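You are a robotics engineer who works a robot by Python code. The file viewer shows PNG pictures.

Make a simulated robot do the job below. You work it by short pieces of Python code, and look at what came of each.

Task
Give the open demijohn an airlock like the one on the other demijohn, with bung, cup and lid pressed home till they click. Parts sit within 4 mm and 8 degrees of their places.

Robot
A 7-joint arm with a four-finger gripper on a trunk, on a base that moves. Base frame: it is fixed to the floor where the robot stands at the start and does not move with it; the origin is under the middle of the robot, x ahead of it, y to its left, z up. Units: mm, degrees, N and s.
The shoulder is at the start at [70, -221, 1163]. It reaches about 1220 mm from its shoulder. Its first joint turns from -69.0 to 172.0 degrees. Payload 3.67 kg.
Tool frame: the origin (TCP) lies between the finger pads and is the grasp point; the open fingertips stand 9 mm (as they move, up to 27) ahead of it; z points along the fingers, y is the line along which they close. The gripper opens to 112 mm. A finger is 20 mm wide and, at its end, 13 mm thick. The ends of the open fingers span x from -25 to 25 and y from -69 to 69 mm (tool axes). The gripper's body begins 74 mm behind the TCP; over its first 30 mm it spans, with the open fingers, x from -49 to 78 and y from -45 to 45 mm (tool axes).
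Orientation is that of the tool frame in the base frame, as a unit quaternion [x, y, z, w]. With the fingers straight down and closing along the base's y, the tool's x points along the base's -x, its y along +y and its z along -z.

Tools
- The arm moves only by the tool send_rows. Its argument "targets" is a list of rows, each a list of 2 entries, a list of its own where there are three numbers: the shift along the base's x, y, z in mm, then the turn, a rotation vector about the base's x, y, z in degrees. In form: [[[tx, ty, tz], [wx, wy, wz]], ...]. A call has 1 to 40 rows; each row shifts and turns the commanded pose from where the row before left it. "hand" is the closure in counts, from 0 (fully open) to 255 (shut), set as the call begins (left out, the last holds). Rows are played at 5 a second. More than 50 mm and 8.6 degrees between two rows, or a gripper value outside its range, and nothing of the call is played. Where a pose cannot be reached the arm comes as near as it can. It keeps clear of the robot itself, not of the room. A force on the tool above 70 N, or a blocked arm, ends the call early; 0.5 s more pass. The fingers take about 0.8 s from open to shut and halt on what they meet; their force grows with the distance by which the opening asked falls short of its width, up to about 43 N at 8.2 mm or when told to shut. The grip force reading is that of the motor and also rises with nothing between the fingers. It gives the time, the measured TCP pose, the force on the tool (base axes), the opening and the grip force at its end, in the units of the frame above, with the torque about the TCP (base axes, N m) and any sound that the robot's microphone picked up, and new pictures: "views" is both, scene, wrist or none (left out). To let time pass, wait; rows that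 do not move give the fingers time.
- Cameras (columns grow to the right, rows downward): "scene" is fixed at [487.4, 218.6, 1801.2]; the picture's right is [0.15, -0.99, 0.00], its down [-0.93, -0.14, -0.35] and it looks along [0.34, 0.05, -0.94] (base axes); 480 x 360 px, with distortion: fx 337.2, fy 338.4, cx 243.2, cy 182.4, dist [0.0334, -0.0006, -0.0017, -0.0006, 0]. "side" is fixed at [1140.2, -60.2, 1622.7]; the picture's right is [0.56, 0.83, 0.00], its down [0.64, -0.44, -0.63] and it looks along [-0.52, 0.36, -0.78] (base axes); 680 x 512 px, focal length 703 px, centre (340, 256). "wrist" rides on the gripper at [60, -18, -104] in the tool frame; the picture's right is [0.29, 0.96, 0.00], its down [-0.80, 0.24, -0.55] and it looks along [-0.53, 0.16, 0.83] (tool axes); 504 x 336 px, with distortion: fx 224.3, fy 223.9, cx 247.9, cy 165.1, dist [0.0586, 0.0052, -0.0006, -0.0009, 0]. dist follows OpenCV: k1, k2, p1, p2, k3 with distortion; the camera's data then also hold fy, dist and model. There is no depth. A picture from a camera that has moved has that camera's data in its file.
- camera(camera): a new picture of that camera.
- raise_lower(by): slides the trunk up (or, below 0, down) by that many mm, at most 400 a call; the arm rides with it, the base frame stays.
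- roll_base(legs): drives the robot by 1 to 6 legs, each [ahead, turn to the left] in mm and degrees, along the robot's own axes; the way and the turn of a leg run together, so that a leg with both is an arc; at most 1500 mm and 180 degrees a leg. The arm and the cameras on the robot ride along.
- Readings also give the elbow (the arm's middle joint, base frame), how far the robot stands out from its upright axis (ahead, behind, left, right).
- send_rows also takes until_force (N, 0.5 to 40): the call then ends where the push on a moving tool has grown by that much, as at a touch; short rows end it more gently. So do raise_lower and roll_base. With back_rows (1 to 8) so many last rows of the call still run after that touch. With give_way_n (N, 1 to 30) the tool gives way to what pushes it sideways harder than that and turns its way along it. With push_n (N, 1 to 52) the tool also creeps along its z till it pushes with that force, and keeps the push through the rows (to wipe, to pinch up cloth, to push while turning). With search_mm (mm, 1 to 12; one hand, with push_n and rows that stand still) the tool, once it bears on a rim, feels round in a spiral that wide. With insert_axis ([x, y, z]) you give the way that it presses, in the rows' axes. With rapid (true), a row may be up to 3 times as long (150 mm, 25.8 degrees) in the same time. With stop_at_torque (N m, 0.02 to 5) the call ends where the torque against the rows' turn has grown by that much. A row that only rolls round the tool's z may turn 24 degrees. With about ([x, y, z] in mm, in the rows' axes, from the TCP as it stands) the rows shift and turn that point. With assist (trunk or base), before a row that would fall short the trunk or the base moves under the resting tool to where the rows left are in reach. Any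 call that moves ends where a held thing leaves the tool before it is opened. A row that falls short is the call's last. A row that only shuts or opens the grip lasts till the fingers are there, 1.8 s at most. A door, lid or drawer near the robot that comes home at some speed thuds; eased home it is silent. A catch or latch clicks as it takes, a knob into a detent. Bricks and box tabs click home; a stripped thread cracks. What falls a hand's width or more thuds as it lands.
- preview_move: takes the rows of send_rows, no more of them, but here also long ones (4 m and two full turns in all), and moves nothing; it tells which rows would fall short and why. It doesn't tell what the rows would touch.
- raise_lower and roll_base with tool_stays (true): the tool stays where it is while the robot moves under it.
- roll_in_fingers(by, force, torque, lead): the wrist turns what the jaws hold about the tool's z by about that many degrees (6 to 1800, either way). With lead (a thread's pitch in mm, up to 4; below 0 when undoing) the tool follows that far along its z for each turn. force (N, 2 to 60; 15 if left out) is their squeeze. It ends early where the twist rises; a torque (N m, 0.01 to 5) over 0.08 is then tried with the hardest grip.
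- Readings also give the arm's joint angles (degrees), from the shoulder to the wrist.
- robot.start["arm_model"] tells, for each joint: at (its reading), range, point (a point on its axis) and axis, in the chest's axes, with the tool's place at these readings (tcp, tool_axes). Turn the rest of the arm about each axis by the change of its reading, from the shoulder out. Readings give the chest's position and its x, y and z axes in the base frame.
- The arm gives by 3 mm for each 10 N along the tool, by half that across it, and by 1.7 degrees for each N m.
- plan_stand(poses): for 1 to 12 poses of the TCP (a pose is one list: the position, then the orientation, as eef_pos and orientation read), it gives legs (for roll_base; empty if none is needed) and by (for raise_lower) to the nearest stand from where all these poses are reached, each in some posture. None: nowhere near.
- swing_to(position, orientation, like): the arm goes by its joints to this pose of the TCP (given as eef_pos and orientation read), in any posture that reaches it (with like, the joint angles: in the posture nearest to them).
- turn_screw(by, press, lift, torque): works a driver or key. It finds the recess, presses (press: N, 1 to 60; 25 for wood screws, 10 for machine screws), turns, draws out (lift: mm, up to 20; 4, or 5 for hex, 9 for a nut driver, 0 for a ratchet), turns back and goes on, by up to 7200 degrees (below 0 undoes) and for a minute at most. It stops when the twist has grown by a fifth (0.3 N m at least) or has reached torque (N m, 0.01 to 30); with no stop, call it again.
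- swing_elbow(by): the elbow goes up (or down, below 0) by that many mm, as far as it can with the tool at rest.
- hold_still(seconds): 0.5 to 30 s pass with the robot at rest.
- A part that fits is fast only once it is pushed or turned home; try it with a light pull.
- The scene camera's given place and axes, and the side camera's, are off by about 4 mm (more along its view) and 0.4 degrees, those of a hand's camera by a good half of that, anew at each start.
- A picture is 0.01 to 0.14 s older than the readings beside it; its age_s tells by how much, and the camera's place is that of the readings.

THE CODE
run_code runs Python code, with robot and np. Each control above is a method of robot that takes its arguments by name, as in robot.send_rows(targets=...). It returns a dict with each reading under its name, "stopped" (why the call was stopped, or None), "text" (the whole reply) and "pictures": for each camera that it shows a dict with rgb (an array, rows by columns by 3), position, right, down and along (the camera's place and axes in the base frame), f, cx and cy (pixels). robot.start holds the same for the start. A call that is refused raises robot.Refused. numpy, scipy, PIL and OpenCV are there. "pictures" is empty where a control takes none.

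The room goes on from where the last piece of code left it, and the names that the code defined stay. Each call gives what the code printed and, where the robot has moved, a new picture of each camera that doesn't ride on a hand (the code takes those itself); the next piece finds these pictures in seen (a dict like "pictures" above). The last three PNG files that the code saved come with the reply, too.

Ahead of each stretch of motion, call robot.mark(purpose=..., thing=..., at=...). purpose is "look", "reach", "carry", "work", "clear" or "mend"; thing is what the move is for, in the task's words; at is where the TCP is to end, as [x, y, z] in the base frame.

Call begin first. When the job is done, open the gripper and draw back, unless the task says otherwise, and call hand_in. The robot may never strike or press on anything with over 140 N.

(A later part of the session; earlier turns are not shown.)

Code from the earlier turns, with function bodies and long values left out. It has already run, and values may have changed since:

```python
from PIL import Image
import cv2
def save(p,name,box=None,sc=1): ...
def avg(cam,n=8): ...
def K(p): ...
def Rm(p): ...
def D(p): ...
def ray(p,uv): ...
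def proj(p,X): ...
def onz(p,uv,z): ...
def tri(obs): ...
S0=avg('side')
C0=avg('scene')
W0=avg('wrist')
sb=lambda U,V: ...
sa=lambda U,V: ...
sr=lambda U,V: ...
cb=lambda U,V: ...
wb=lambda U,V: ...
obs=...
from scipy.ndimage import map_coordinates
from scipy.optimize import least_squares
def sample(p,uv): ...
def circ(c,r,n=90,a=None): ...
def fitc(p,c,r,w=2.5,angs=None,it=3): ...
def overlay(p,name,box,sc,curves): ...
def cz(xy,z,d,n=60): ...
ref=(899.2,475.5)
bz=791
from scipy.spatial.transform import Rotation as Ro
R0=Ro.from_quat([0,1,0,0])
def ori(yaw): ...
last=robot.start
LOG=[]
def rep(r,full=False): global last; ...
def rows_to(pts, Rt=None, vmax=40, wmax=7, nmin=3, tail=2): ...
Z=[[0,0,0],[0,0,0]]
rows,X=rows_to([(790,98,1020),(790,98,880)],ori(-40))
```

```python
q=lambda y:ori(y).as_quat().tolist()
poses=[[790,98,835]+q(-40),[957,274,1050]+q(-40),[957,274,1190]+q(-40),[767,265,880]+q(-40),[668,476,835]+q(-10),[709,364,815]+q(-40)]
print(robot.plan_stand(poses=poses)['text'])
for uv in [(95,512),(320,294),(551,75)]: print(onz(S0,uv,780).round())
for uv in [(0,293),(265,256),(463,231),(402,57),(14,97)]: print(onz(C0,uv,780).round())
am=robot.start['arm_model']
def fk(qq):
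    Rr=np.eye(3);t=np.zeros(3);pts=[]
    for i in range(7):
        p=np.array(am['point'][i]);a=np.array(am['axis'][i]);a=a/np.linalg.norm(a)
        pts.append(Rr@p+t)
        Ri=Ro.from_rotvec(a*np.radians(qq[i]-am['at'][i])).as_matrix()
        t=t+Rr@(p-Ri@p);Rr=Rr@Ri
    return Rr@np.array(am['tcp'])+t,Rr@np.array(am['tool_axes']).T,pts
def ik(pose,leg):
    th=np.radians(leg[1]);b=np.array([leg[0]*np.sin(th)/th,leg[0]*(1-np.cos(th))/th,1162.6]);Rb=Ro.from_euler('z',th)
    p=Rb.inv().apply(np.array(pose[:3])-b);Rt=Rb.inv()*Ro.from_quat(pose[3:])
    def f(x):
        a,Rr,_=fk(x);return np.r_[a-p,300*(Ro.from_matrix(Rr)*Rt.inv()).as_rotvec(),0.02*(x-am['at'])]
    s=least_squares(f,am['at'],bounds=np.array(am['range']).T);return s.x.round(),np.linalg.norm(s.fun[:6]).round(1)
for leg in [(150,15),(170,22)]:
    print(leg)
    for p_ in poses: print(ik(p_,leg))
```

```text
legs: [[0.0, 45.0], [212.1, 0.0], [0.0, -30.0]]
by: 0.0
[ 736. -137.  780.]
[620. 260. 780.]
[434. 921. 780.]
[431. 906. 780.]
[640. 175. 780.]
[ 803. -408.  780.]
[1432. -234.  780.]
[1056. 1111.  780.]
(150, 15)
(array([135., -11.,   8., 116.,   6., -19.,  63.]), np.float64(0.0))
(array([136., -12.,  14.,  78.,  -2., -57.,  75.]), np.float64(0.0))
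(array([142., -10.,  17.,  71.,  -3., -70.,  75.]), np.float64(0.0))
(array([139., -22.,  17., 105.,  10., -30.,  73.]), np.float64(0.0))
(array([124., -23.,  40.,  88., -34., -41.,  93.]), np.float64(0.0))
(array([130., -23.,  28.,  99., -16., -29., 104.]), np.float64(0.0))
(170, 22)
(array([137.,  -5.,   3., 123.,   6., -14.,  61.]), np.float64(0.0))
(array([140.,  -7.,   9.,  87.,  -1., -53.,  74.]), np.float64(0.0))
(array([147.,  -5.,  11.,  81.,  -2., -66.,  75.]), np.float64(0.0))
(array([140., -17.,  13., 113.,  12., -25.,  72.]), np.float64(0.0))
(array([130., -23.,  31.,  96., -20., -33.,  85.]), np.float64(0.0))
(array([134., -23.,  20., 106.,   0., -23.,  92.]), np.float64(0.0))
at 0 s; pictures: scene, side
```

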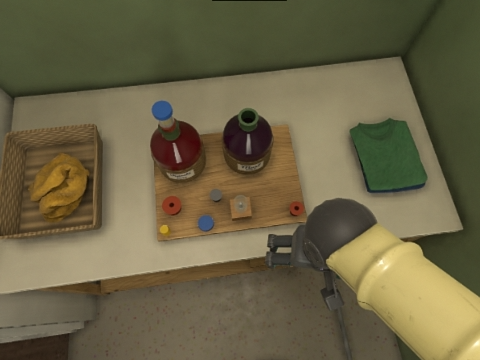

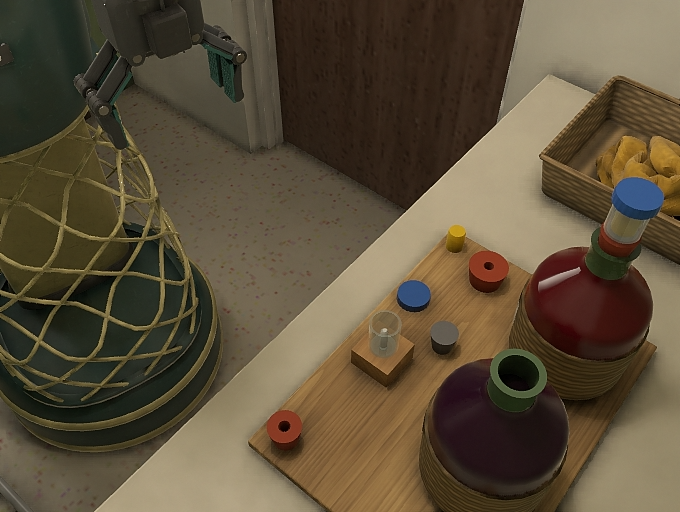

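```python
for leg in [(140,30),(130,36)]:
    print(leg)
    for p_ in poses: print(ik(p_,leg))
```

```text
(140, 30)
(array([137.,   3.,  -5., 123.,   5., -14.,  60.]), np.float64(0.0))
(array([140.,   1.,   3.,  88.,  -3., -52.,  73.]), np.float64(0.0))
(array([147.,   2.,   4.,  82.,  -4., -65.,  74.]), np.float64(0.0))
(array([139., -10.,   5., 114.,  10., -24.,  71.]), np.float64(0.0))
(array([132., -23.,  18.,  99.,   3., -29.,  67.]), np.float64(0.0))
(array([133., -20.,  10., 109.,  15., -22.,  77.]), np.float64(0.0))
(130, 36)
(array([138.,   9., -11., 125.,   4., -12.,  58.]), np.float64(0.0))
(array([142.,   6.,  -3.,  91.,  -3., -51.,  72.]), np.float64(0.0))
(array([149.,   6.,  -1.,  85.,  -5., -64.,  74.]), np.float64(0.0))
(array([139.,  -5.,  -0., 117.,  10., -23.,  70.]), np.float64(0.0))
(array([132., -18.,  14., 102.,   3., -27.,  66.]), np.float64(0.0))
(array([132., -14.,   6., 111.,  15., -20.,  76.]), np.float64(0.0))
at 0 s; pictures: none, as the robot has not moved
```

```python
robot.mark(purpose='reach',thing='bung',at=[790,98,836])
rep(robot.roll_base(legs=[[130,31]]),True)
W1=avg('wrist');C1=avg('scene');S1=avg('side');L1=LOG[-1]
for p in (W1,C1,S1): print({a:b for a,b in p.items() if a in('position','along','right')})
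save(W1,'a.png',None,2.5)
rows,X=rows_to([(790,98,1080),(790,98,880)],ori(-40))
print(X.round())
print(robot.preview_move(targets=rows+[[[0,0,-45],[0,0,0]],[[0,0,270],[0,0,0]],[[167,176,0],[0,0,0]],[[0,0,-55],[0,0,0]],[[0,0,130],[0,0,0]],[[-289,202,-340],[0,0,30]],[[41,-112,-25],[0,0,-30]]])['text'])
```

```text
time: 2.2
eef_pos: [570.5, 439.5, 1180.6]
orientation: [-0.272, 0.962, 0.0, -0.001]
ft_force: [-0.5, -0.6, 0.3]
wrist_torque: [-0.04, -0.01, -0.01]
finger_gap: 112.3
gripper_force: 0.1
joint angles: [160.6, -4.6, 36.1, 105.9, -9.4, -56.1, 40.9]
elbow: [438.5, 44.6, 1640.9]
trunk travel left (down, up): [-611.0, 229.0]
robot x, y, heading: [125.4, 38.5, 31.7]
stands out: [659.0, 280.0, 300.0, 300.0]
chest position: [126.4, 36.6, 1163.3]
chest axes: [[0.8518, 0.5239, -0.0006], [-0.5239, 0.8518, -0.0001], [0.0004, 0.0004, 1.0]]
stopped: None  rot vs down: [ 3.158e+01  1.100e-01 -3.000e-02]
{'position': array([ 528.3,  391. , 1284.3]), 'right': array([-7.480e-01,  6.637e-01, -1.000e-04]), 'along': array([ 0.367 ,  0.4135, -0.8332])}
{'position': array([ 487.4,  218.6, 1801.2]), 'right': array([ 0.1461, -0.9893,  0.    ]), 'along': array([ 0.3432,  0.0507, -0.9379])}
{'position': array([1140.2,  -60.2, 1622.7]), 'right': array([0.5646, 0.8254, 0.    ]), 'along': array([-0.5196,  0.3554, -0.777 ])}
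[[ 570.  440. 1181.]
 [ 572.  437. 1180.]
 [ 578.  428. 1177.]
 [ 586.  415. 1173.]
 [ 597.  398. 1167.]
 [ 611.  377. 1160.]
 [ 626.  353. 1151.]
 [ 643.  326. 1141.]
 [ 661.  298. 1128.]
 [ 680.  269. 1114.]
 [ 698.  240. 1097.]
 [ 717.  212. 1078.]
 [ 734.  185. 1057.]
 [ 750.  161. 1033.]
 [ 763.  140. 1008.]
 [ 774.  123.  982.]
 [ 781.  111.  955.]
 [ 786.  104.  931.]
 [ 789.  100.  910.]
 [ 790.   98.  894.]
 [ 790.   98.  884.]
 [ 790.   98.  880.]]
every row is in reach
at 2 s; pictures: scene, side, a.png
```

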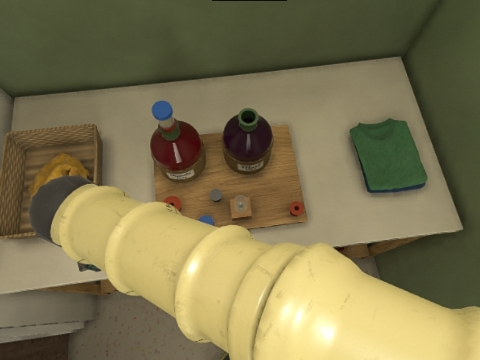

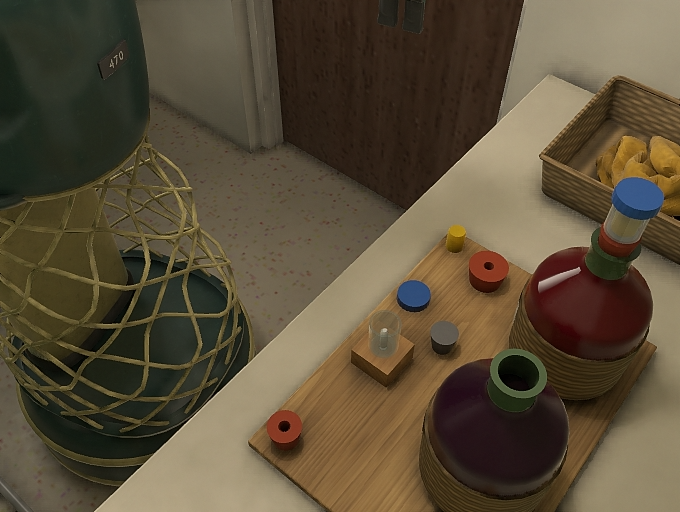

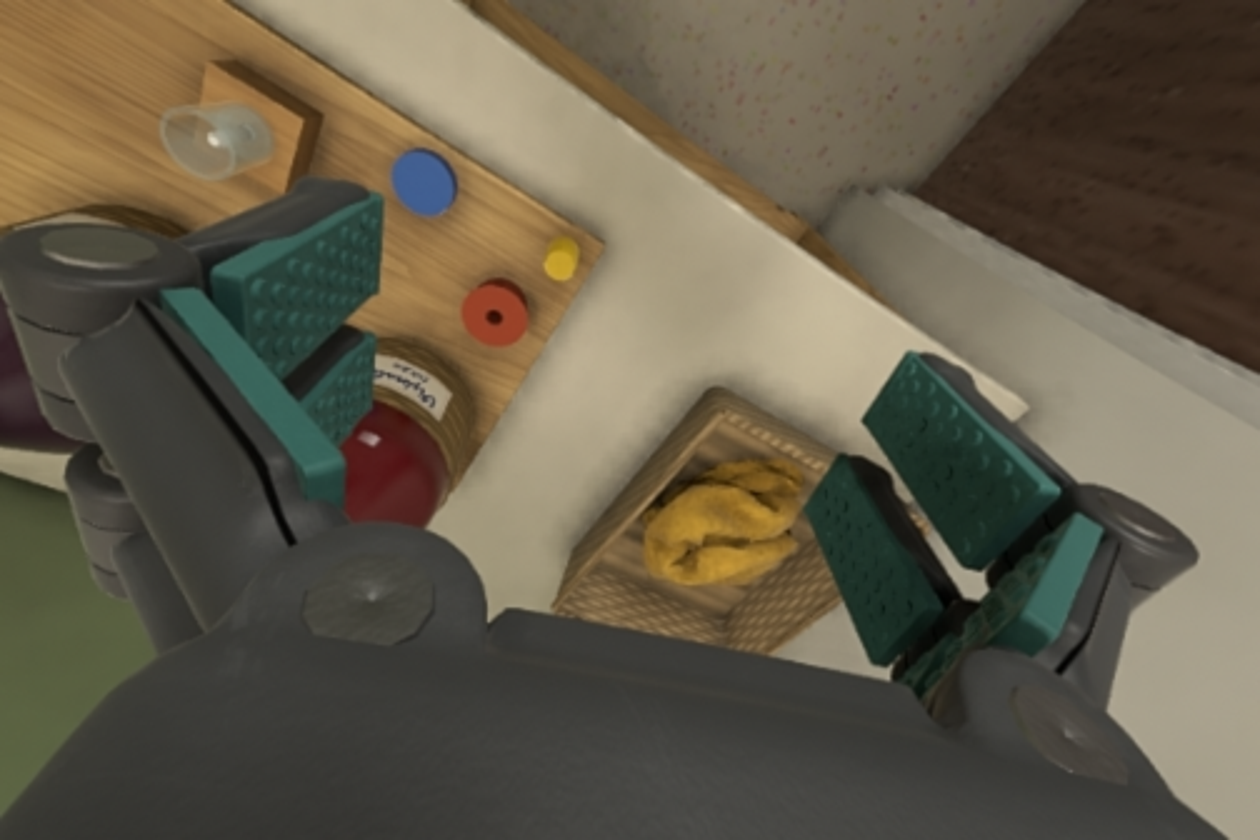

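```python
robot.mark(purpose='reach',thing='bung',at=[790,98,836])
rep(robot.send_rows(targets=rows,hand=105),True)
W2=avg('wrist',5);S2=avg('side',5);L2=LOG[-1]
save(W2,'a.png',None,2.5)
save(S2,'b.png',(200,290,380,480),6)
```

```text
time: 7.0
eef_pos: [790.5, 97.3, 878.3]
orientation: [0.344, 0.939, -0.002, 0.001]
ft_force: [0.1, 0.6, -0.1]
mean force: [-0.13, 0.14, -0.25]
wrist_torque: [-0.02, 0.0, 0.0]
finger_gap: 65.6
gripper_force: 0.0
joint angles: [141.7, 4.9, -6.3, 123.8, -0.4, -17.6, 64.1]
elbow: [620.8, 25.5, 1547.4]
joints allow a turn about the tool's z of: [140.0, -300.0]
trunk travel left (down, up): [-611.0, 229.0]
robot x, y, heading: [125.1, 38.3, 31.7]
stands out: [656.0, 280.0, 300.0, 347.0]
chest position: [125.9, 35.6, 1161.6]
chest axes: [[0.852, 0.5235, -0.0001], [-0.5235, 0.852, -0.0001], [0.0, 0.0001, 1.0]]
stopped: None  rot vs down: [-4.024e+01 -3.000e-02 -2.500e-01]
at 7 s; pictures: scene, side, a.png, b.png
```

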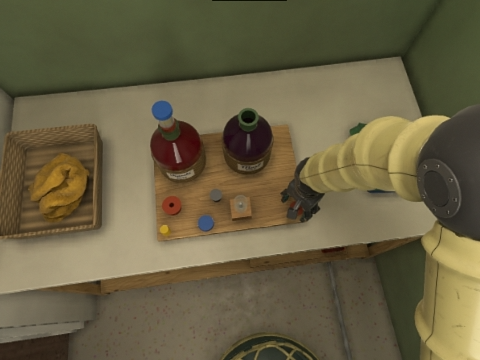

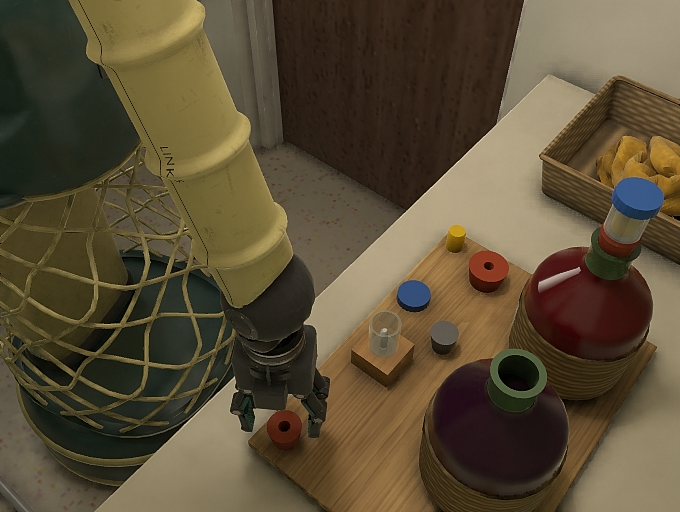

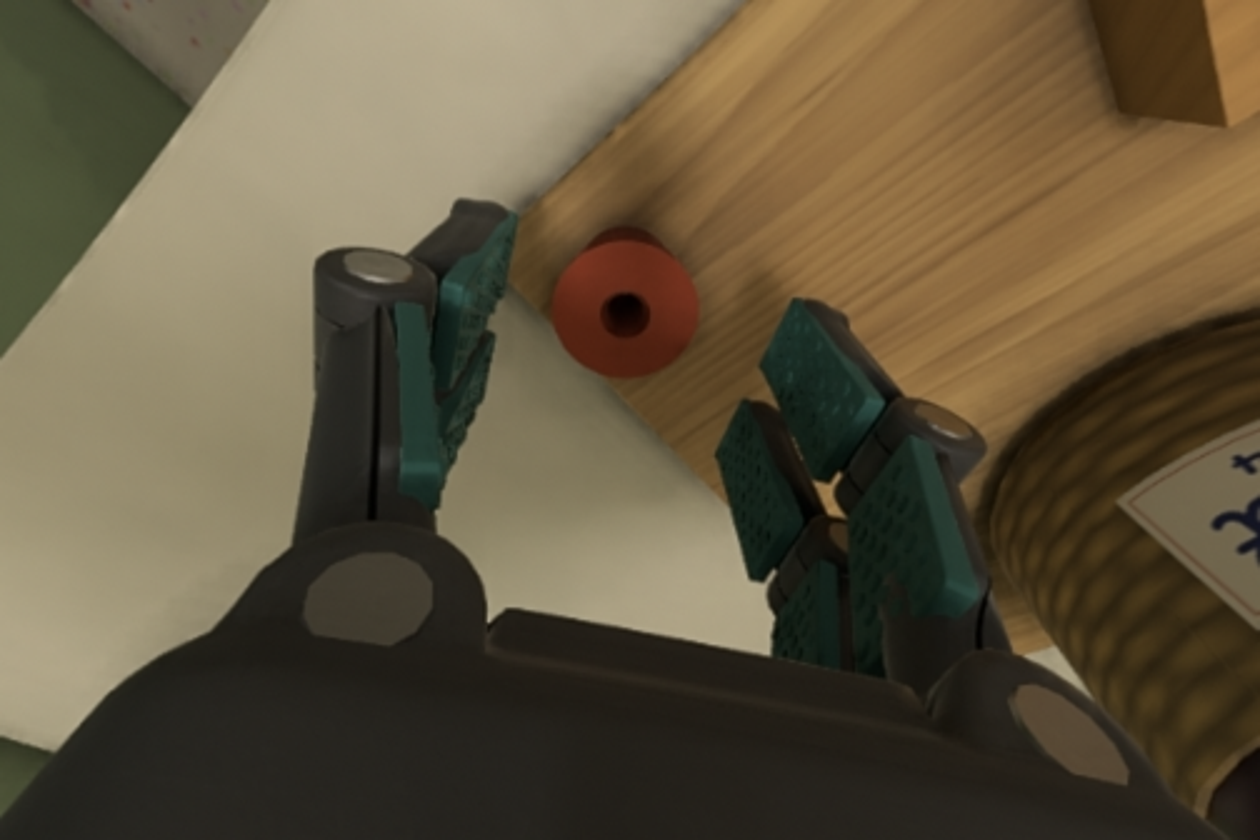

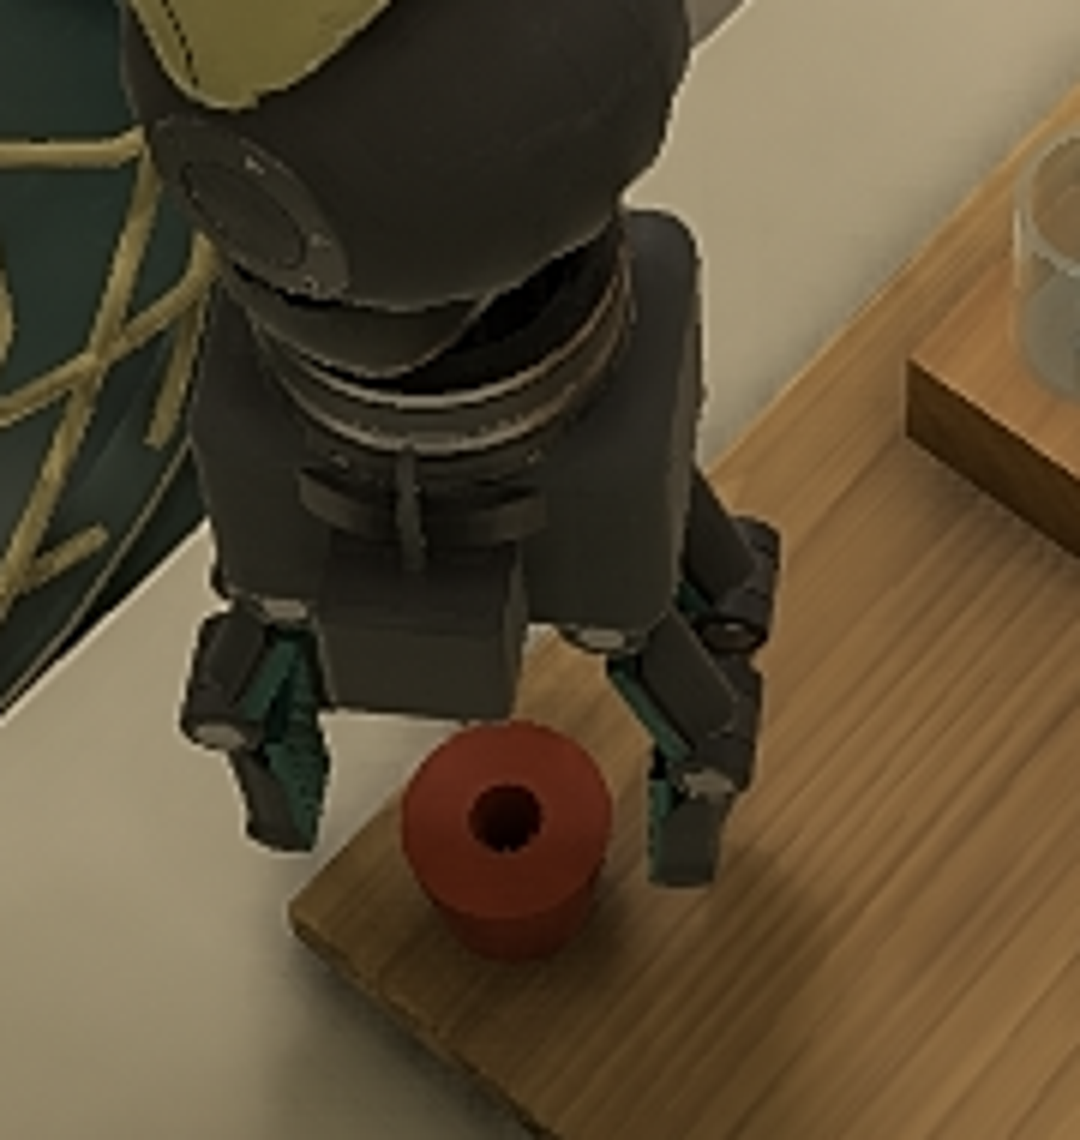

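```python
def T2W(L,X): return Ro.from_quat(L['orientation']).apply(X)+L['eef_pos']
def W2T(L,X): return Ro.from_quat(L['orientation']).inv().apply(np.array(X,float)-L['eef_pos'])
L0={k:v for k,v in robot.start.items() if k!='pictures'}
for W,L in ((W0,L0),(W1,L1),(W2,L2)):
    print(W2T(L,W['position']).round(2),Ro.from_quat(L['orientation']).inv().apply(Rm(W)).round(4).tolist())
def tips(g,z): return np.array([[x,y,z] for y in(-g/2,g/2) for x in (25,5,-5,-25)])
overlay(W2,'a.png',(170,65,350,205),7,[T2W(L2,tips(65.6,22))])
overlay(W1,'b.png',(120,65,400,215),5,[T2W(L1,tips(112.3,9))])
overlay(S2,'c.png',(220,380,340,460),10,[T2W(L2,tips(65.6,22))])
for z in (821,825,829):
    c,r,e=fitc(W2,onz(W2,(626/2.5,313/2.5),z),21.7);print(c.round(1),2*r,e)
```

```text
[  61.24  -17.58 -104.6 ] [[0.2872, 0.9579, 0.0012], [-0.7977, 0.2398, -0.5535], [-0.5304, 0.1579, 0.8328]]
[  61.55  -19.17 -103.59] [[0.2897, 0.9571, 0.0012], [-0.7964, 0.2419, -0.5543], [-0.5308, 0.1597, 0.8323]]
[  59.59  -20.52 -105.23] [[0.2904, 0.9569, -0.0023], [-0.7964, 0.2404, -0.5551], [-0.5306, 0.1629, 0.8318]]
[798.5  93.4 821. ] 45.713065561424244 0.08803157961115105
[796.9  94.1 825. ] 44.57411597237193 0.08463618051230881
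[795.2  94.7 829. ] 43.460748150268785 0.08331893020351266
at 7 s; pictures: a.png, b.png, c.png
```

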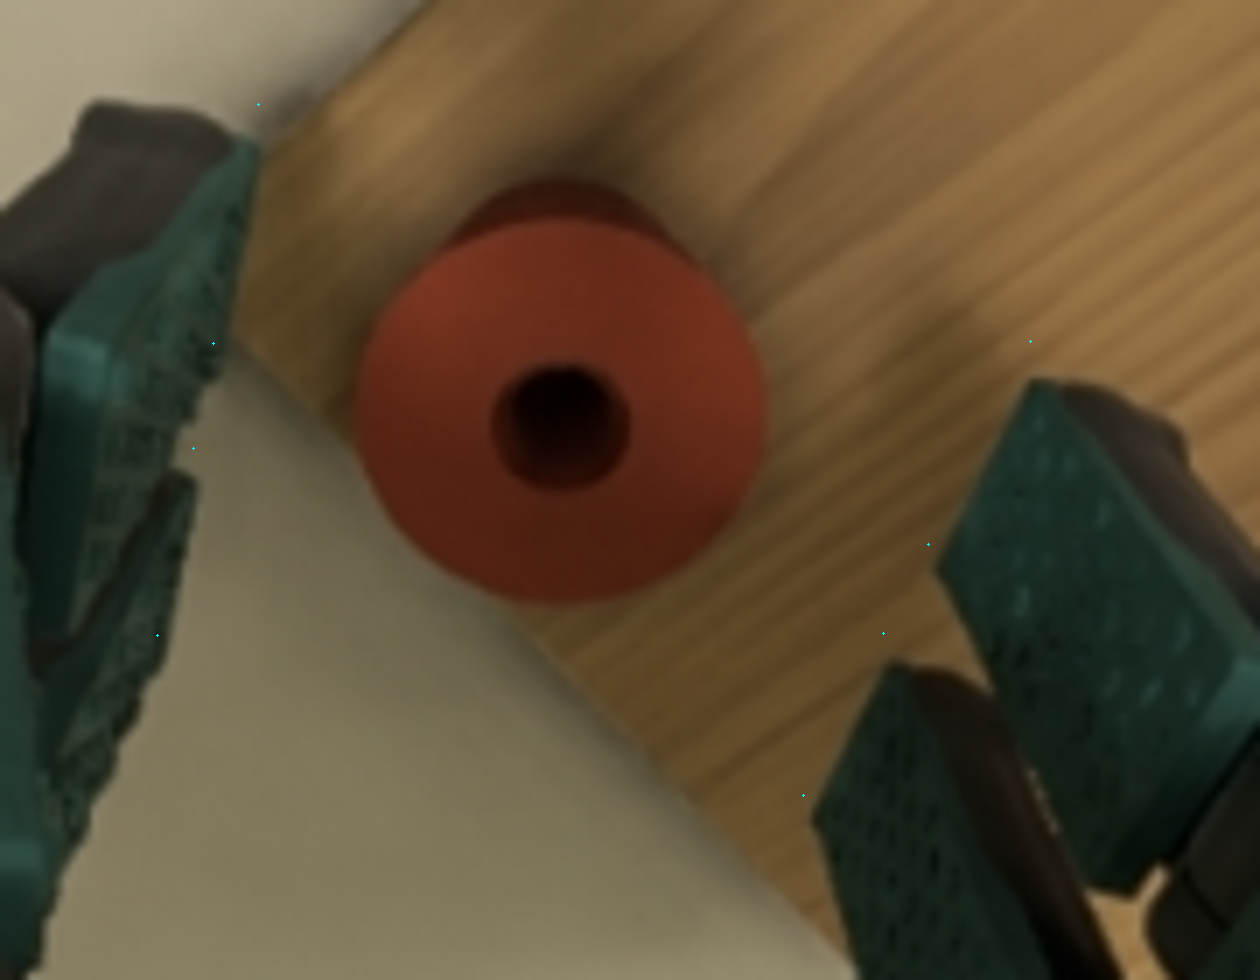

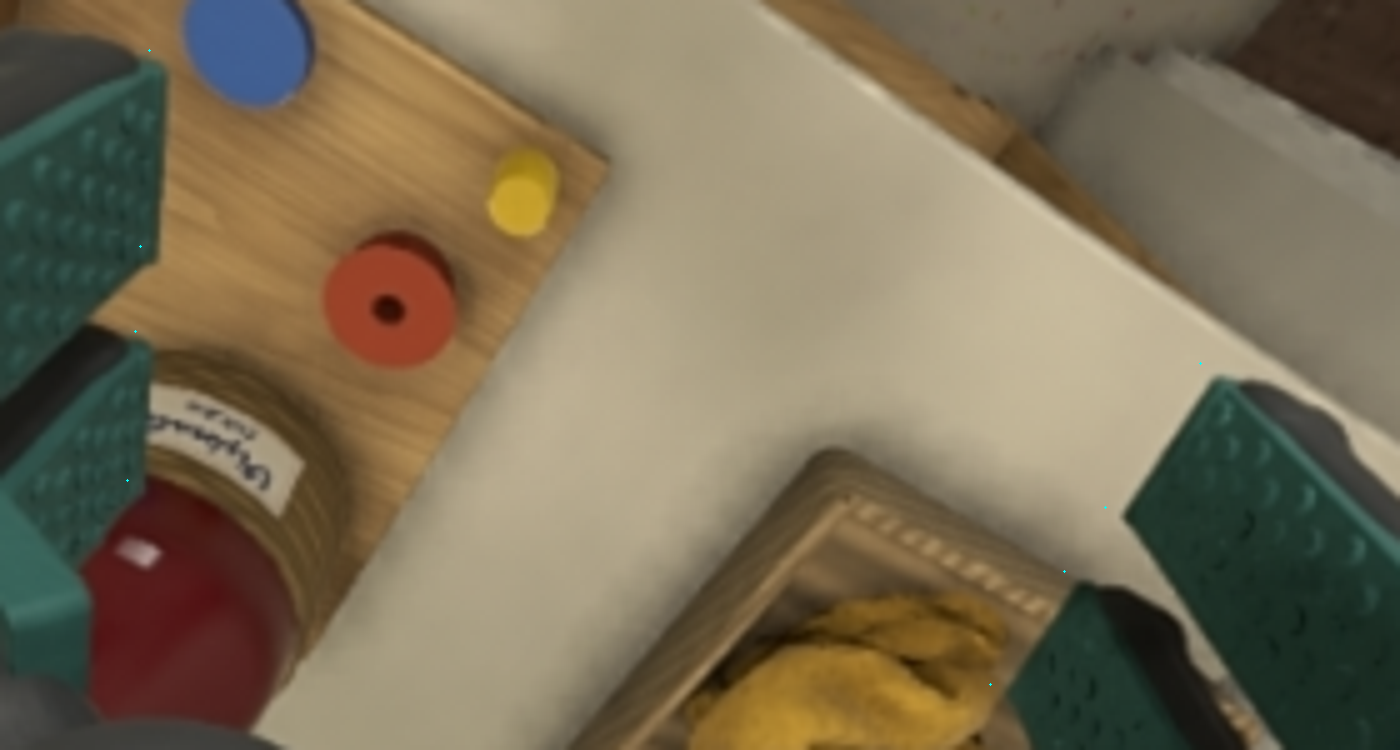

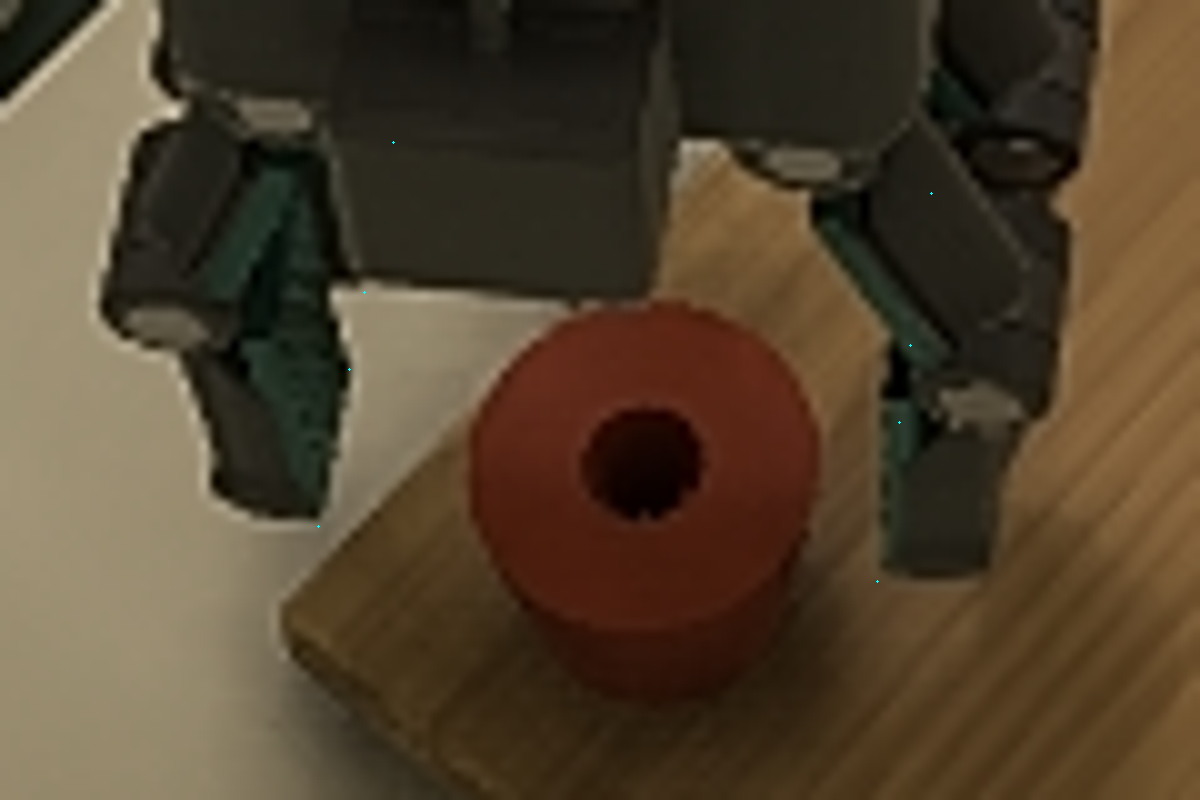

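```python
HEp=np.array([60.3,-18.3,-104.3]); _M=np.array([[0.2891,0.9573,0],[-0.7968,0.2407,-0.5543],[-0.5306,0.1602,0.8323]])
HER=Ro.from_matrix(_M.T)
views={'W0':(W0,L0),'W1':(W1,L1),'W2':(W2,L2)}
def toolmean(W,L):
    Rc=Ro.from_matrix(Rm(W).T)*HER.inv(); R=Ro.from_quat([Rc.as_quat(),L['orientation']]).mean()
    return (np.array(W['position'])-Rc.apply(HEp)+np.array(L['eef_pos']))/2,R
PO=[] # (view,point,uv,sigma)
CO=[] # (view,point,diam name,d/dist,rel sigma)
FO=[] # (camera view, tool view, gap, x, side, uv)
pts0={}
def pic(v): return {'S':S0,'C':C0}[v] if v in 'SC' else views[v][0]
def addc(v,name,uv,z,r,dn=None,p=None,**kw):
    p=p or pic(v); c,rr,e=fitc(p,onz(p,uv,z),r,**kw); d=np.linalg.norm(c-p['position'])
    PO.append((v,name,proj(p,c)[0],0.2)); CO.append((v,name,dn or name,2*rr/d,0.35/p['f'])); pts0.setdefault(name,c); return c.round(1),round(2*rr,2),round(e,2)
def addp(v,name,uv,z,s=0.5):
    PO.append((v,name,np.array(uv),s)); pts0.setdefault(name,onz(pic(v),uv,z))
for k,z,r in [('bungS',825,22),('bungL',825,28),('grey',825,19),('lid',803,23),('bell',828,12),('neck',1024,27),('reflid',1105,23)]:
    for v,(p,uv) in zip(['S','C','W0'],obs[k]): addc(v,k,uv,z,r,dn='lid' if k=='reflid' else None)
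for k,z in [('pipe',866),('blk1',826),('blk2',826),('blk3',826),('cuptop',882)]:
    for v,(p,uv) in zip(['S','C','W0'],obs[k]): addp(v,k,uv,z)
print(addc('W1','bungL',(494/2.5,317/2.5),825,28),addc('W1','lid',(423/2.5,183/2.5),803,23),addc('W1','bell',(560/2.5,266/2.5),828,12),addc('W2','bungS',(626/2.5,313/2.5),828,21.7))
addp('W1','blk1',(209/2.5,63/2.5),826);addp('W1','blk3',(305/2.5,116/2.5),826)
addp('W2','blk2',(1226/2.5,126/2.5),826)
f2=lambda U,V:np.array([170+U/7,65+V/7]); f1=lambda U,V:np.array([120+U/5,65+V/5]); f3=lambda U,V:np.array([220+U/10,380+V/10])
FO+=[('W2','W2',65.6,25,-1,f2(263,140)),('W2','W2',65.6,5,-1,f2(221,378)),('W2','W2',65.6,-5,-1,f2(199,478)),('W2','W2',65.6,-25,-1,f2(165,665)),
('W2','W2',65.6,25,1,f2(1031,376)),('W2','W2',65.6,5,1,f2(935,570)),('W2','W2',65.6,-5,1,f2(890,659)),('W2','W2',65.6,-25,1,f2(811,820)),
('W1','W1',112.3,25,-1,f1(167,63)),('W1','W1',112.3,5,-1,f1(158,262)),('W1','W1',112.3,-5,-1,f1(153,343)),
('W1','W1',112.3,25,1,f1(1217,376)),('W1','W1',112.3,5,1,f1(1123,517)),('W1','W1',112.3,-5,1,f1(1079,581)),('W1','W1',112.3,-25,1,f1(1006,695)),
('S','W2',65.6,-25,-1,f3(323,520)),('S','W2',65.6,-25,1,f3(882,574))]
def mkcam(p,pos,R):
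    q=dict(p);q['position']=pos;M=R.as_matrix().T;q['right'],q['down'],q['along']=M;return q
def fproj(p,X):
    c=Rm(p)@(X-p['position']);x,y=c[0]/c[2],c[1]/c[2];k1,k2,p1,p2,k3=D(p);r2=x*x+y*y;k=1+k1*r2+k2*r2*r2
    return np.array([p['f']*(x*k+2*p1*x*y+p2*(r2+2*x*x))+p['cx'],p.get('fy',p['f'])*(y*k+p1*(r2+2*y*y)+2*p2*x*y)+p['cy']])
def BA(verbose=True):
    global SOL,CAM,TOOL,HE
    par={'S':np.zeros(6),'C':np.zeros(6),'H':np.zeros(6)}
    tm={v:toolmean(*views[v]) for v in views}
    for v in views: par[v]=np.zeros(6)
    for k in pts0: par['p_'+k]=np.array(pts0[k],float)
    for o in CO: par['d_'+o[2]]=np.array([40.])
    for o in FO: par['t_%s'%o[2]]=np.array([15.])
    keys=list(par);ix=np.cumsum([0]+[len(par[k]) for k in keys])
    un=lambda x:{k:x[ix[i]:ix[i+1]] for i,k in enumerate(keys)}
    rv=lambda a:Ro.from_rotvec(a,degrees=True)
    def cams(q):
        cam={};tool={}
        for v,p in(('S',S0),('C',C0)): cam[v]=mkcam(p,p['position']+q[v][:3],rv(q[v][3:])*Ro.from_matrix(Rm(p).T))
        he=(HEp+q['H'][:3],rv(q['H'][3:])*HER)
        for v in views:
            t=tm[v][0]+q[v][:3];R=rv(q[v][3:])*tm[v][1];tool[v]=(t,R)
            cam[v]=mkcam(views[v][0],t+R.apply(he[0]),R*he[1])
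        return cam,tool,he
    def res(x):
        q=un(x);cam,tool,he=cams(q);r=[]
        for v in 'SC': r+=list(q[v]/[4,4,5,.35,.35,.35])
        r+=list(q['H']/[2,2,2.5,.22,.22,.22])
        for v in views: r+=list(q[v]/[.55,.55,.55,.08,.08,.08])
        for v,k,uv,s in PO: r+=list((fproj(cam[v],q['p_'+k])-uv)/s)
        for v,k,dn,a,s in CO: r.append((q['d_'+dn][0]/np.linalg.norm(q['p_'+k]-cam[v]['position'])-a)/s)
        for v,tv,g,x_,sd,uv in FO: r+=list((fproj(cam[v],tool[tv][0]+tool[tv][1].apply([x_,sd*g/2,q['t_%s'%g][0]]))-uv)/0.7)
        r.append((q['t_112.3'][0]-8.7)/0.6)
        return np.array(r)
    s=least_squares(res,np.concatenate([par[k] for k in keys]),loss='soft_l1',f_scale=2,max_nfev=25)
    SOL=un(s.x);CAM,TOOL,HE=cams(SOL);sd=un(np.sqrt(np.diag(np.linalg.pinv(s.jac.T@s.jac))))
    if verbose:
        for k in keys: print(k,SOL[k].round(2),'+-',sd[k].round(1))
    print('rms',np.sqrt(np.mean(s.fun**2)),'max',np.abs(s.fun).max())
BA()
print(TOOL['W2'][0])
```

```text
(array([745.7, 470.5, 825. ]), np.float64(57.43), np.float64(0.17)) (array([712.5, 361.4, 803. ]), np.float64(47.38), np.float64(0.1)) (array([669.4, 475.4, 828. ]), np.float64(25.04), np.float64(0.18)) (array([795.6,  94.6, 828. ]), np.float64(43.74), np.float64(0.08))
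S [ 0.02  0.28 -0.41 -0.07 -0.   -0.  ] +- [2.7 2.  2.5 0.2 0.2 0.2]
C [-0.11  0.07  0.77 -0.3  -0.23  0.22] +- [3.3 3.2 2.2 0.2 0.2 0.1]
H [ 1.61 -3.29  1.83 -0.06 -0.04 -0.13] +- [0.3 0.3 0.7 0.1 0.1 0.1]
W0 [ 0.17  0.13 -0.26 -0.04  0.01  0.01] +- [0.5 0.5 0.5 0.1 0.1 0.1]
W1 [-0.23  0.56  0.15  0.04  0.01  0.03] +- [0.5 0.6 0.5 0.1 0.1 0.1]
W2 [-0.45  1.15 -0.07  0.01  0.    0.05] +- [0.6 0.8 0.5 0.1 0.1 0.1]
p_bungS [790.92  95.98 828.38] +- [0.7 0.8 1.1]
p_bungL [744.56 469.32 825.96] +- [1.1 1.1 1.7]
p_grey [796.46 343.75 826.6 ] +- [0.9 0.9 1.4]
p_lid [711.06 361.05 805.42] +- [0.9 0.9 1.5]
p_bell [668.92 474.22 828.02] +- [1.  1.1 1.7]
p_neck [ 958.06  271.64 1026.54] +- [1.1 1.1 1.5]
p_reflid [ 899.52  474.36 1104.63] +- [1.4 1.4 1.8]
p_pipe [767.53 262.97 865.88] +- [0.9 1.  1.6]
p_blk1 [747.84 226.09 826.01] +- [0.9 1.  1.5]
p_blk2 [805.09 242.11 826.18] +- [0.8 1.  1.3]
p_blk3 [785.86 300.81 821.94] +- [1.6 1.6 3.3]
p_cuptop [768.15 263.27 882.2 ] +- [0.9 1.  1.6]
d_bungS [42.96] +- [0.3]
d_bungL [57.01] +- [0.4]
d_grey [38.18] +- [0.4]
d_lid [47.08] +- [0.3]
d_bell [23.95] +- [0.4]
d_neck [54.21] +- [0.4]
t_65.6 [23.85] +- [0.7]
t_112.3 [8.98] +- [0.6]
rms 4.81058954618907 max 61.289153614148844
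[789.70863268  97.50259596 878.731574  ]
at 7 s; pictures: none, as the robot has not moved
```

```python
PO[:]=[o for o in PO if not(o[0]=='W1' and o[1]=='blk3')]
BA()
for v,k,uv,s in PO:
    e=fproj(CAM[v],SOL['p_'+k])-uv
    if np.abs(e).max()/s>1.5: print(v,k,e.round(2))
for v,tv,g,x_,sd,uv in FO: print(v,g,x_,sd,(fproj(CAM[v],TOOL[tv][0]+TOOL[tv][1].apply([x_,sd*g/2,SOL['t_%s'%g][0]]))-uv).round(1))
print(TOOL['W2'][0], SOL['p_bungS']-TOOL['W2'][0])
```

```text
S [ 0.14  0.25 -0.31 -0.06 -0.02  0.04] +- [2.7 2.  2.6 0.2 0.2 0.2]
C [-0.15 -0.04  1.03 -0.31 -0.23  0.25] +- [3.3 3.2 2.2 0.2 0.2 0.1]
H [ 1.61 -3.34  2.03 -0.09 -0.01 -0.1 ] +- [0.3 0.3 0.7 0.1 0.1 0.1]
W0 [ 0.14  0.06 -0.23 -0.06 -0.01  0.04] +- [0.5 0.5 0.5 0.1 0.1 0.1]
W1 [-0.19  0.56  0.04  0.07  0.02  0.01] +- [0.5 0.6 0.5 0.1 0.1 0.1]
W2 [-0.73  1.21 -0.28  0.02  0.02  0.02] +- [0.6 0.8 0.5 0.1 0.1 0.1]
p_bungS [791.2   95.82 828.23] +- [0.7 0.8 1.1]
p_bungL [744.37 469.39 825.62] +- [1.1 1.1 1.7]
p_grey [796.42 343.74 826.4 ] +- [1.  0.9 1.4]
p_lid [710.88 361.1  804.99] +- [0.9 1.  1.5]
p_bell [668.75 474.23 827.76] +- [1.  1.2 1.8]
p_neck [ 958.11  271.62 1026.56] +- [1.1 1.1 1.5]
p_reflid [ 899.43  474.33 1104.67] +- [1.5 1.4 1.8]
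p_pipe [767.49 262.9  865.75] +- [1.  1.  1.6]
p_blk1 [747.63 226.14 825.52] +- [0.9 1.  1.5]
p_blk2 [804.96 242.07 826.12] +- [0.9 1.  1.3]
p_blk3 [788.1  299.31 825.73] +- [1.3 1.3 2.4]
p_cuptop [768.11 263.2  882.09] +- [1.  1.  1.6]
d_bungS [42.99] +- [0.3]
d_bungL [57.09] +- [0.4]
d_grey [38.19] +- [0.4]
d_lid [47.11] +- [0.3]
d_bell [24.13] +- [0.4]
d_neck [54.17] +- [0.4]
t_65.6 [24.09] +- [0.8]
t_112.3 [9.17] +- [0.6]
rms 0.5417078953497888 max 2.6285353946467893
W0 blk1 [ 0.96 -0.17]
W2 bungS [0.01 0.53]
W2 65.6 25 -1 [0.5 0.2]
W2 65.6 5 -1 [-0.  -0.3]
W2 65.6 -5 -1 [0.2 0.1]
W2 65.6 -25 -1 [-0.1 -0.3]
W2 65.6 25 1 [ 0.3 -0.3]
W2 65.6 5 1 [-0.5  0.5]
W2 65.6 -5 1 [-0.4  0.4]
W2 65.6 -25 1 [-0.6  0.1]
W1 112.3 25 -1 [0.2 0.2]
W1 112.3 5 -1 [-0.2 -0.5]
W1 112.3 -5 -1 [-0.3  0.2]
W1 112.3 25 1 [ 0.3 -0. ]
W1 112.3 5 1 [-0.3  0.4]
W1 112.3 -5 1 [0.1 0.2]
W1 112.3 -25 1 [-0.3 -0. ]
S 65.6 -25 -1 [-0.1 -0.3]
S 65.6 -25 1 [-0.3 -0.3]
[789.42586726  97.56565913 878.51760998] [  1.77788183  -1.75053084 -50.28387675]
at 7 s; pictures: none, as the robot has not moved
```

```python
CMD=TOOL['W2'][0].copy()
def go(pts,rot=(0,0,0),vmax=40,nmin=3,tail=2,full=False,**kw):
    # like rows_to, but from my own tally of the commanded pose (no reading noise)
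    global CMD,last
    keep=last; last=dict(eef_pos=CMD.tolist(),orientation=[0,0,0,1])
    rows,X=rows_to(pts,Ro.from_rotvec(rot,degrees=True),vmax=vmax,nmin=nmin,tail=tail); last=keep
    r=rep(robot.send_rows(targets=rows,**kw),full)
    CMD=np.array(pts[-1],float) if r['stopped'] is None else np.array(r['eef_pos'],float)
    print('CMD',CMD.round(1)); return r
cnt=lambda g:int(round(255*(1-g/112)))
robot.mark(purpose='reach',thing='bung',at=[791.2,95.8,840.7])
go([(791.2,95.8,860),(791.2,95.8,840.7)],vmax=15,tail=1)
rep(robot.send_rows(targets=[Z]*3,hand=cnt(33)))
W3=avg('wrist',5);S3=avg('side',5);L3=LOG[-1]
save(W3,'a.png',(130,60,400,260),5)
save(S3,'b.png',(220,380,340,470),9)
```

```text
time: 8.2
eef_pos: [791.4, 94.0, 841.4]
orientation: [0.344, 0.939, -0.002, 0.001]
ft_force: [0.0, 0.1, 0.4]
wrist_torque: [-0.03, 0.04, -0.01]
finger_gap: 65.6
gripper_force: 0.1
joints allow a turn about the tool's z of: [160.0, -300.0]
stopped: None  rot vs down: [-4.024e+01 -3.000e-02 -2.500e-01]
CMD [791.2  95.8 840.7]
time: 9.1
eef_pos: [791.7, 93.8, 841.2]
orientation: [0.344, 0.939, -0.001, 0.0]
ft_force: [-0.5, 0.4, 0.4]
mean force: [-0.27, 0.13, -0.02]
wrist_torque: [-0.01, 0.02, 0.0]
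finger_gap: 40.6
gripper_force: 33.6
joints allow a turn about the tool's z of: [160.0, -300.0]
stopped: None  rot vs down: [-4.024e+01  4.000e-02 -1.100e-01]
at 9 s; pictures: scene, side, a.png, b.png
```

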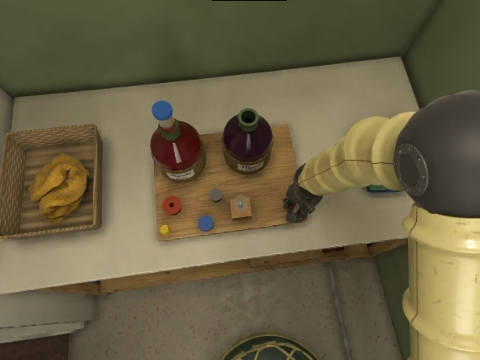

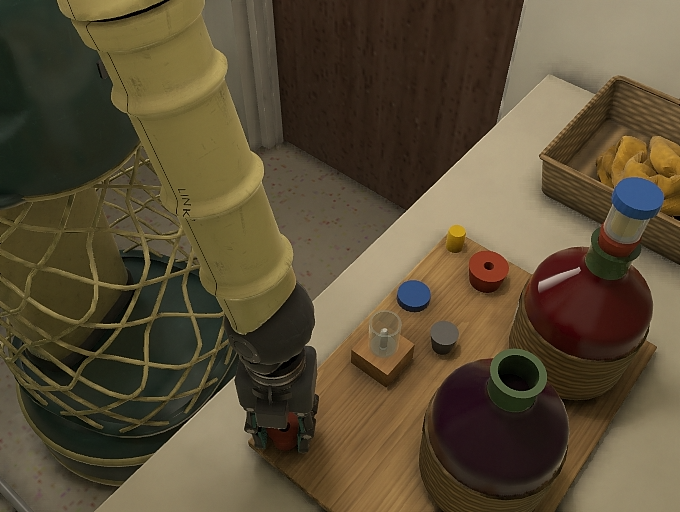

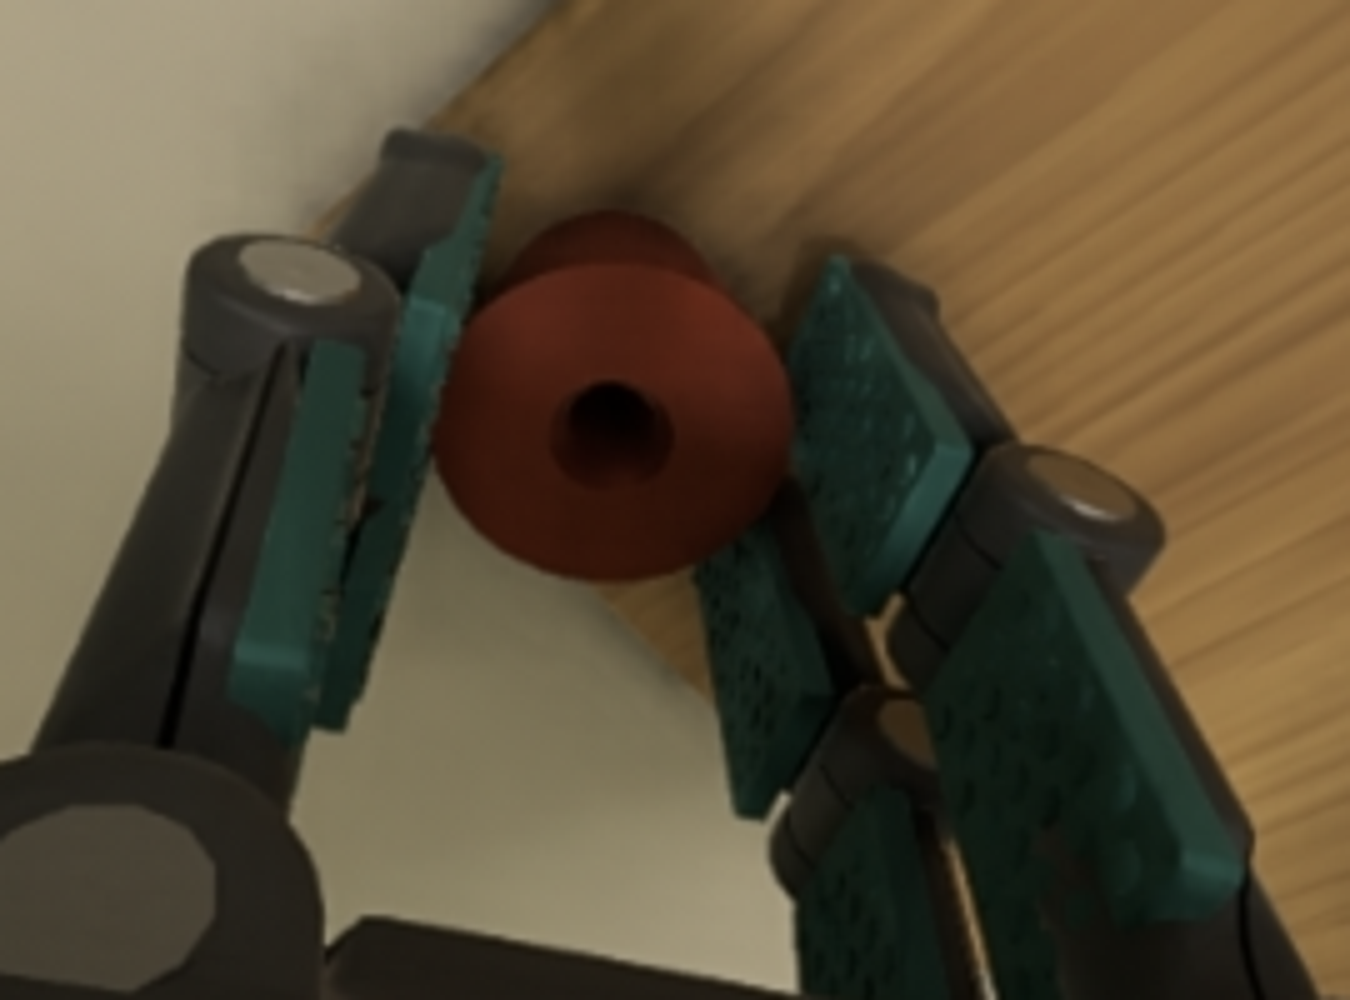

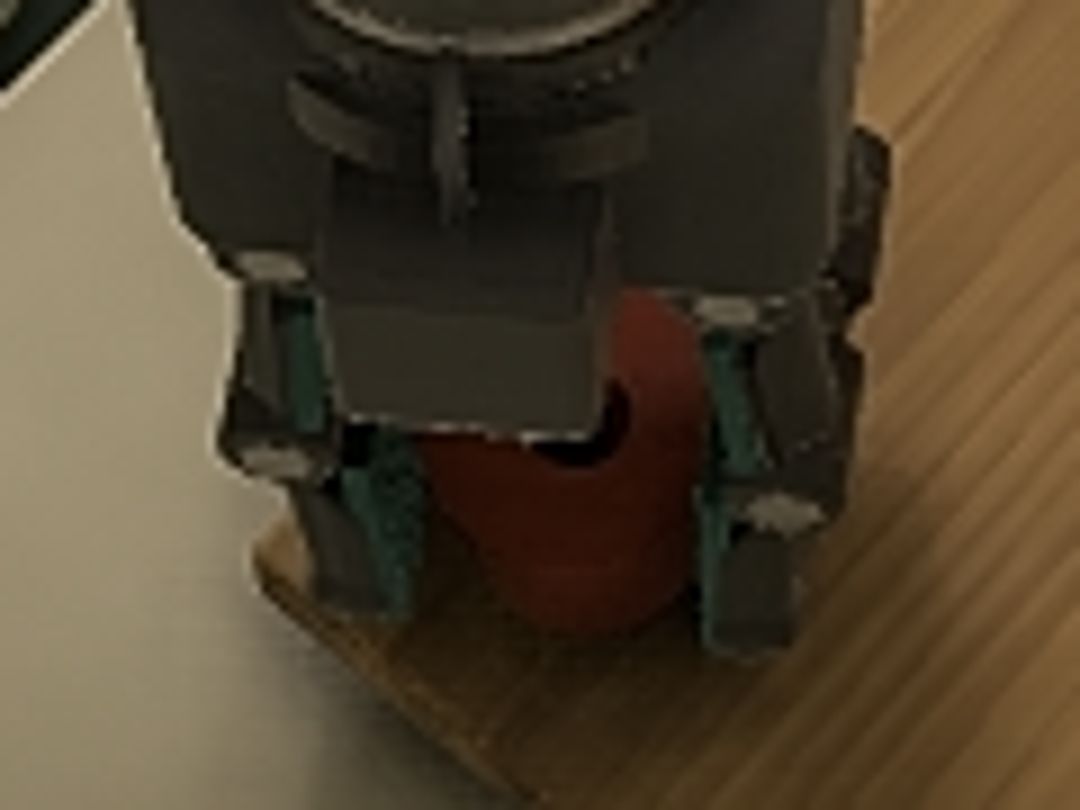

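```python
def toolcam(W):
    # wrist camera in a frame at the TCP, z up, axes as the base's for the hand's present yaw
    R=ori(-40); return mkcam(W,R.apply(HE[0]),R*HE[1])
def fit3(p,uv,z,d,**kw):
    c,r,e=fitc(p,onz(p,uv,z),d/2,**kw); o=p['position']; return (o+(c-o)*d/2/r).round(2),c.round(2),round(2*r,2),round(e,2)
print('bung in hand',fit3(toolcam(W3),(130+613/5,60+428/5),-12.5,43))
robot.mark(purpose='carry',thing='bung',at=[958,272,1060])
go([(791,96,1100),(880,190,1170),(958.1,271.6,1160),(958.1,271.6,1097)],vmax=42,full=True)
W4=avg('wrist',5);S4=avg('side',5);L4=LOG[-1]
save(W4,'a.png',(130,40,400,240),5)
save(S4,'b.png',(460,270,600,430),7)
print('bung in hand',fit3(toolcam(W4),(130+613/5,60+428/5),-12.5,43))
```

```text
bung in hand (array([ -0.15,   0.23, -14.44]), array([ -1.17,   0.61, -12.5 ]), np.float64(42.28), np.float64(0.08))
time: 13.2
eef_pos: [956.5, 273.0, 1099.5]
orientation: [0.344, 0.939, -0.001, 0.0]
ft_force: [-0.3, 0.8, -0.2]
mean force: [0.4, 0.39, -0.07]
wrist_torque: [-0.02, 0.01, 0.04]
finger_gap: 40.6
gripper_force: 33.3
joint angles: [142.9, -0.8, -2.1, 86.5, 2.0, -56.5, 69.4]
elbow: [589.4, 66.8, 1557.8]
joints allow a turn about the tool's z of: [80.0, -280.0]
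trunk travel left (down, up): [-611.0, 229.0]
robot x, y, heading: [125.1, 38.3, 31.7]
stands out: [887.0, 280.0, 300.0, 300.0]
chest position: [126.3, 35.5, 1161.2]
chest axes: [[0.852, 0.5236, -0.0003], [-0.5236, 0.852, 0.0002], [0.0004, 0.0, 1.0]]
stopped: None  rot vs down: [-4.024e+01  4.000e-02 -1.100e-01]
CMD [ 958.1  271.6 1097. ]
bung in hand (array([ -0.1 ,   0.26, -14.59]), array([ -1.19,   0.67, -12.5 ]), np.float64(42.23), np.float64(0.08))
at 13 s; pictures: scene, side, a.png, b.png
```

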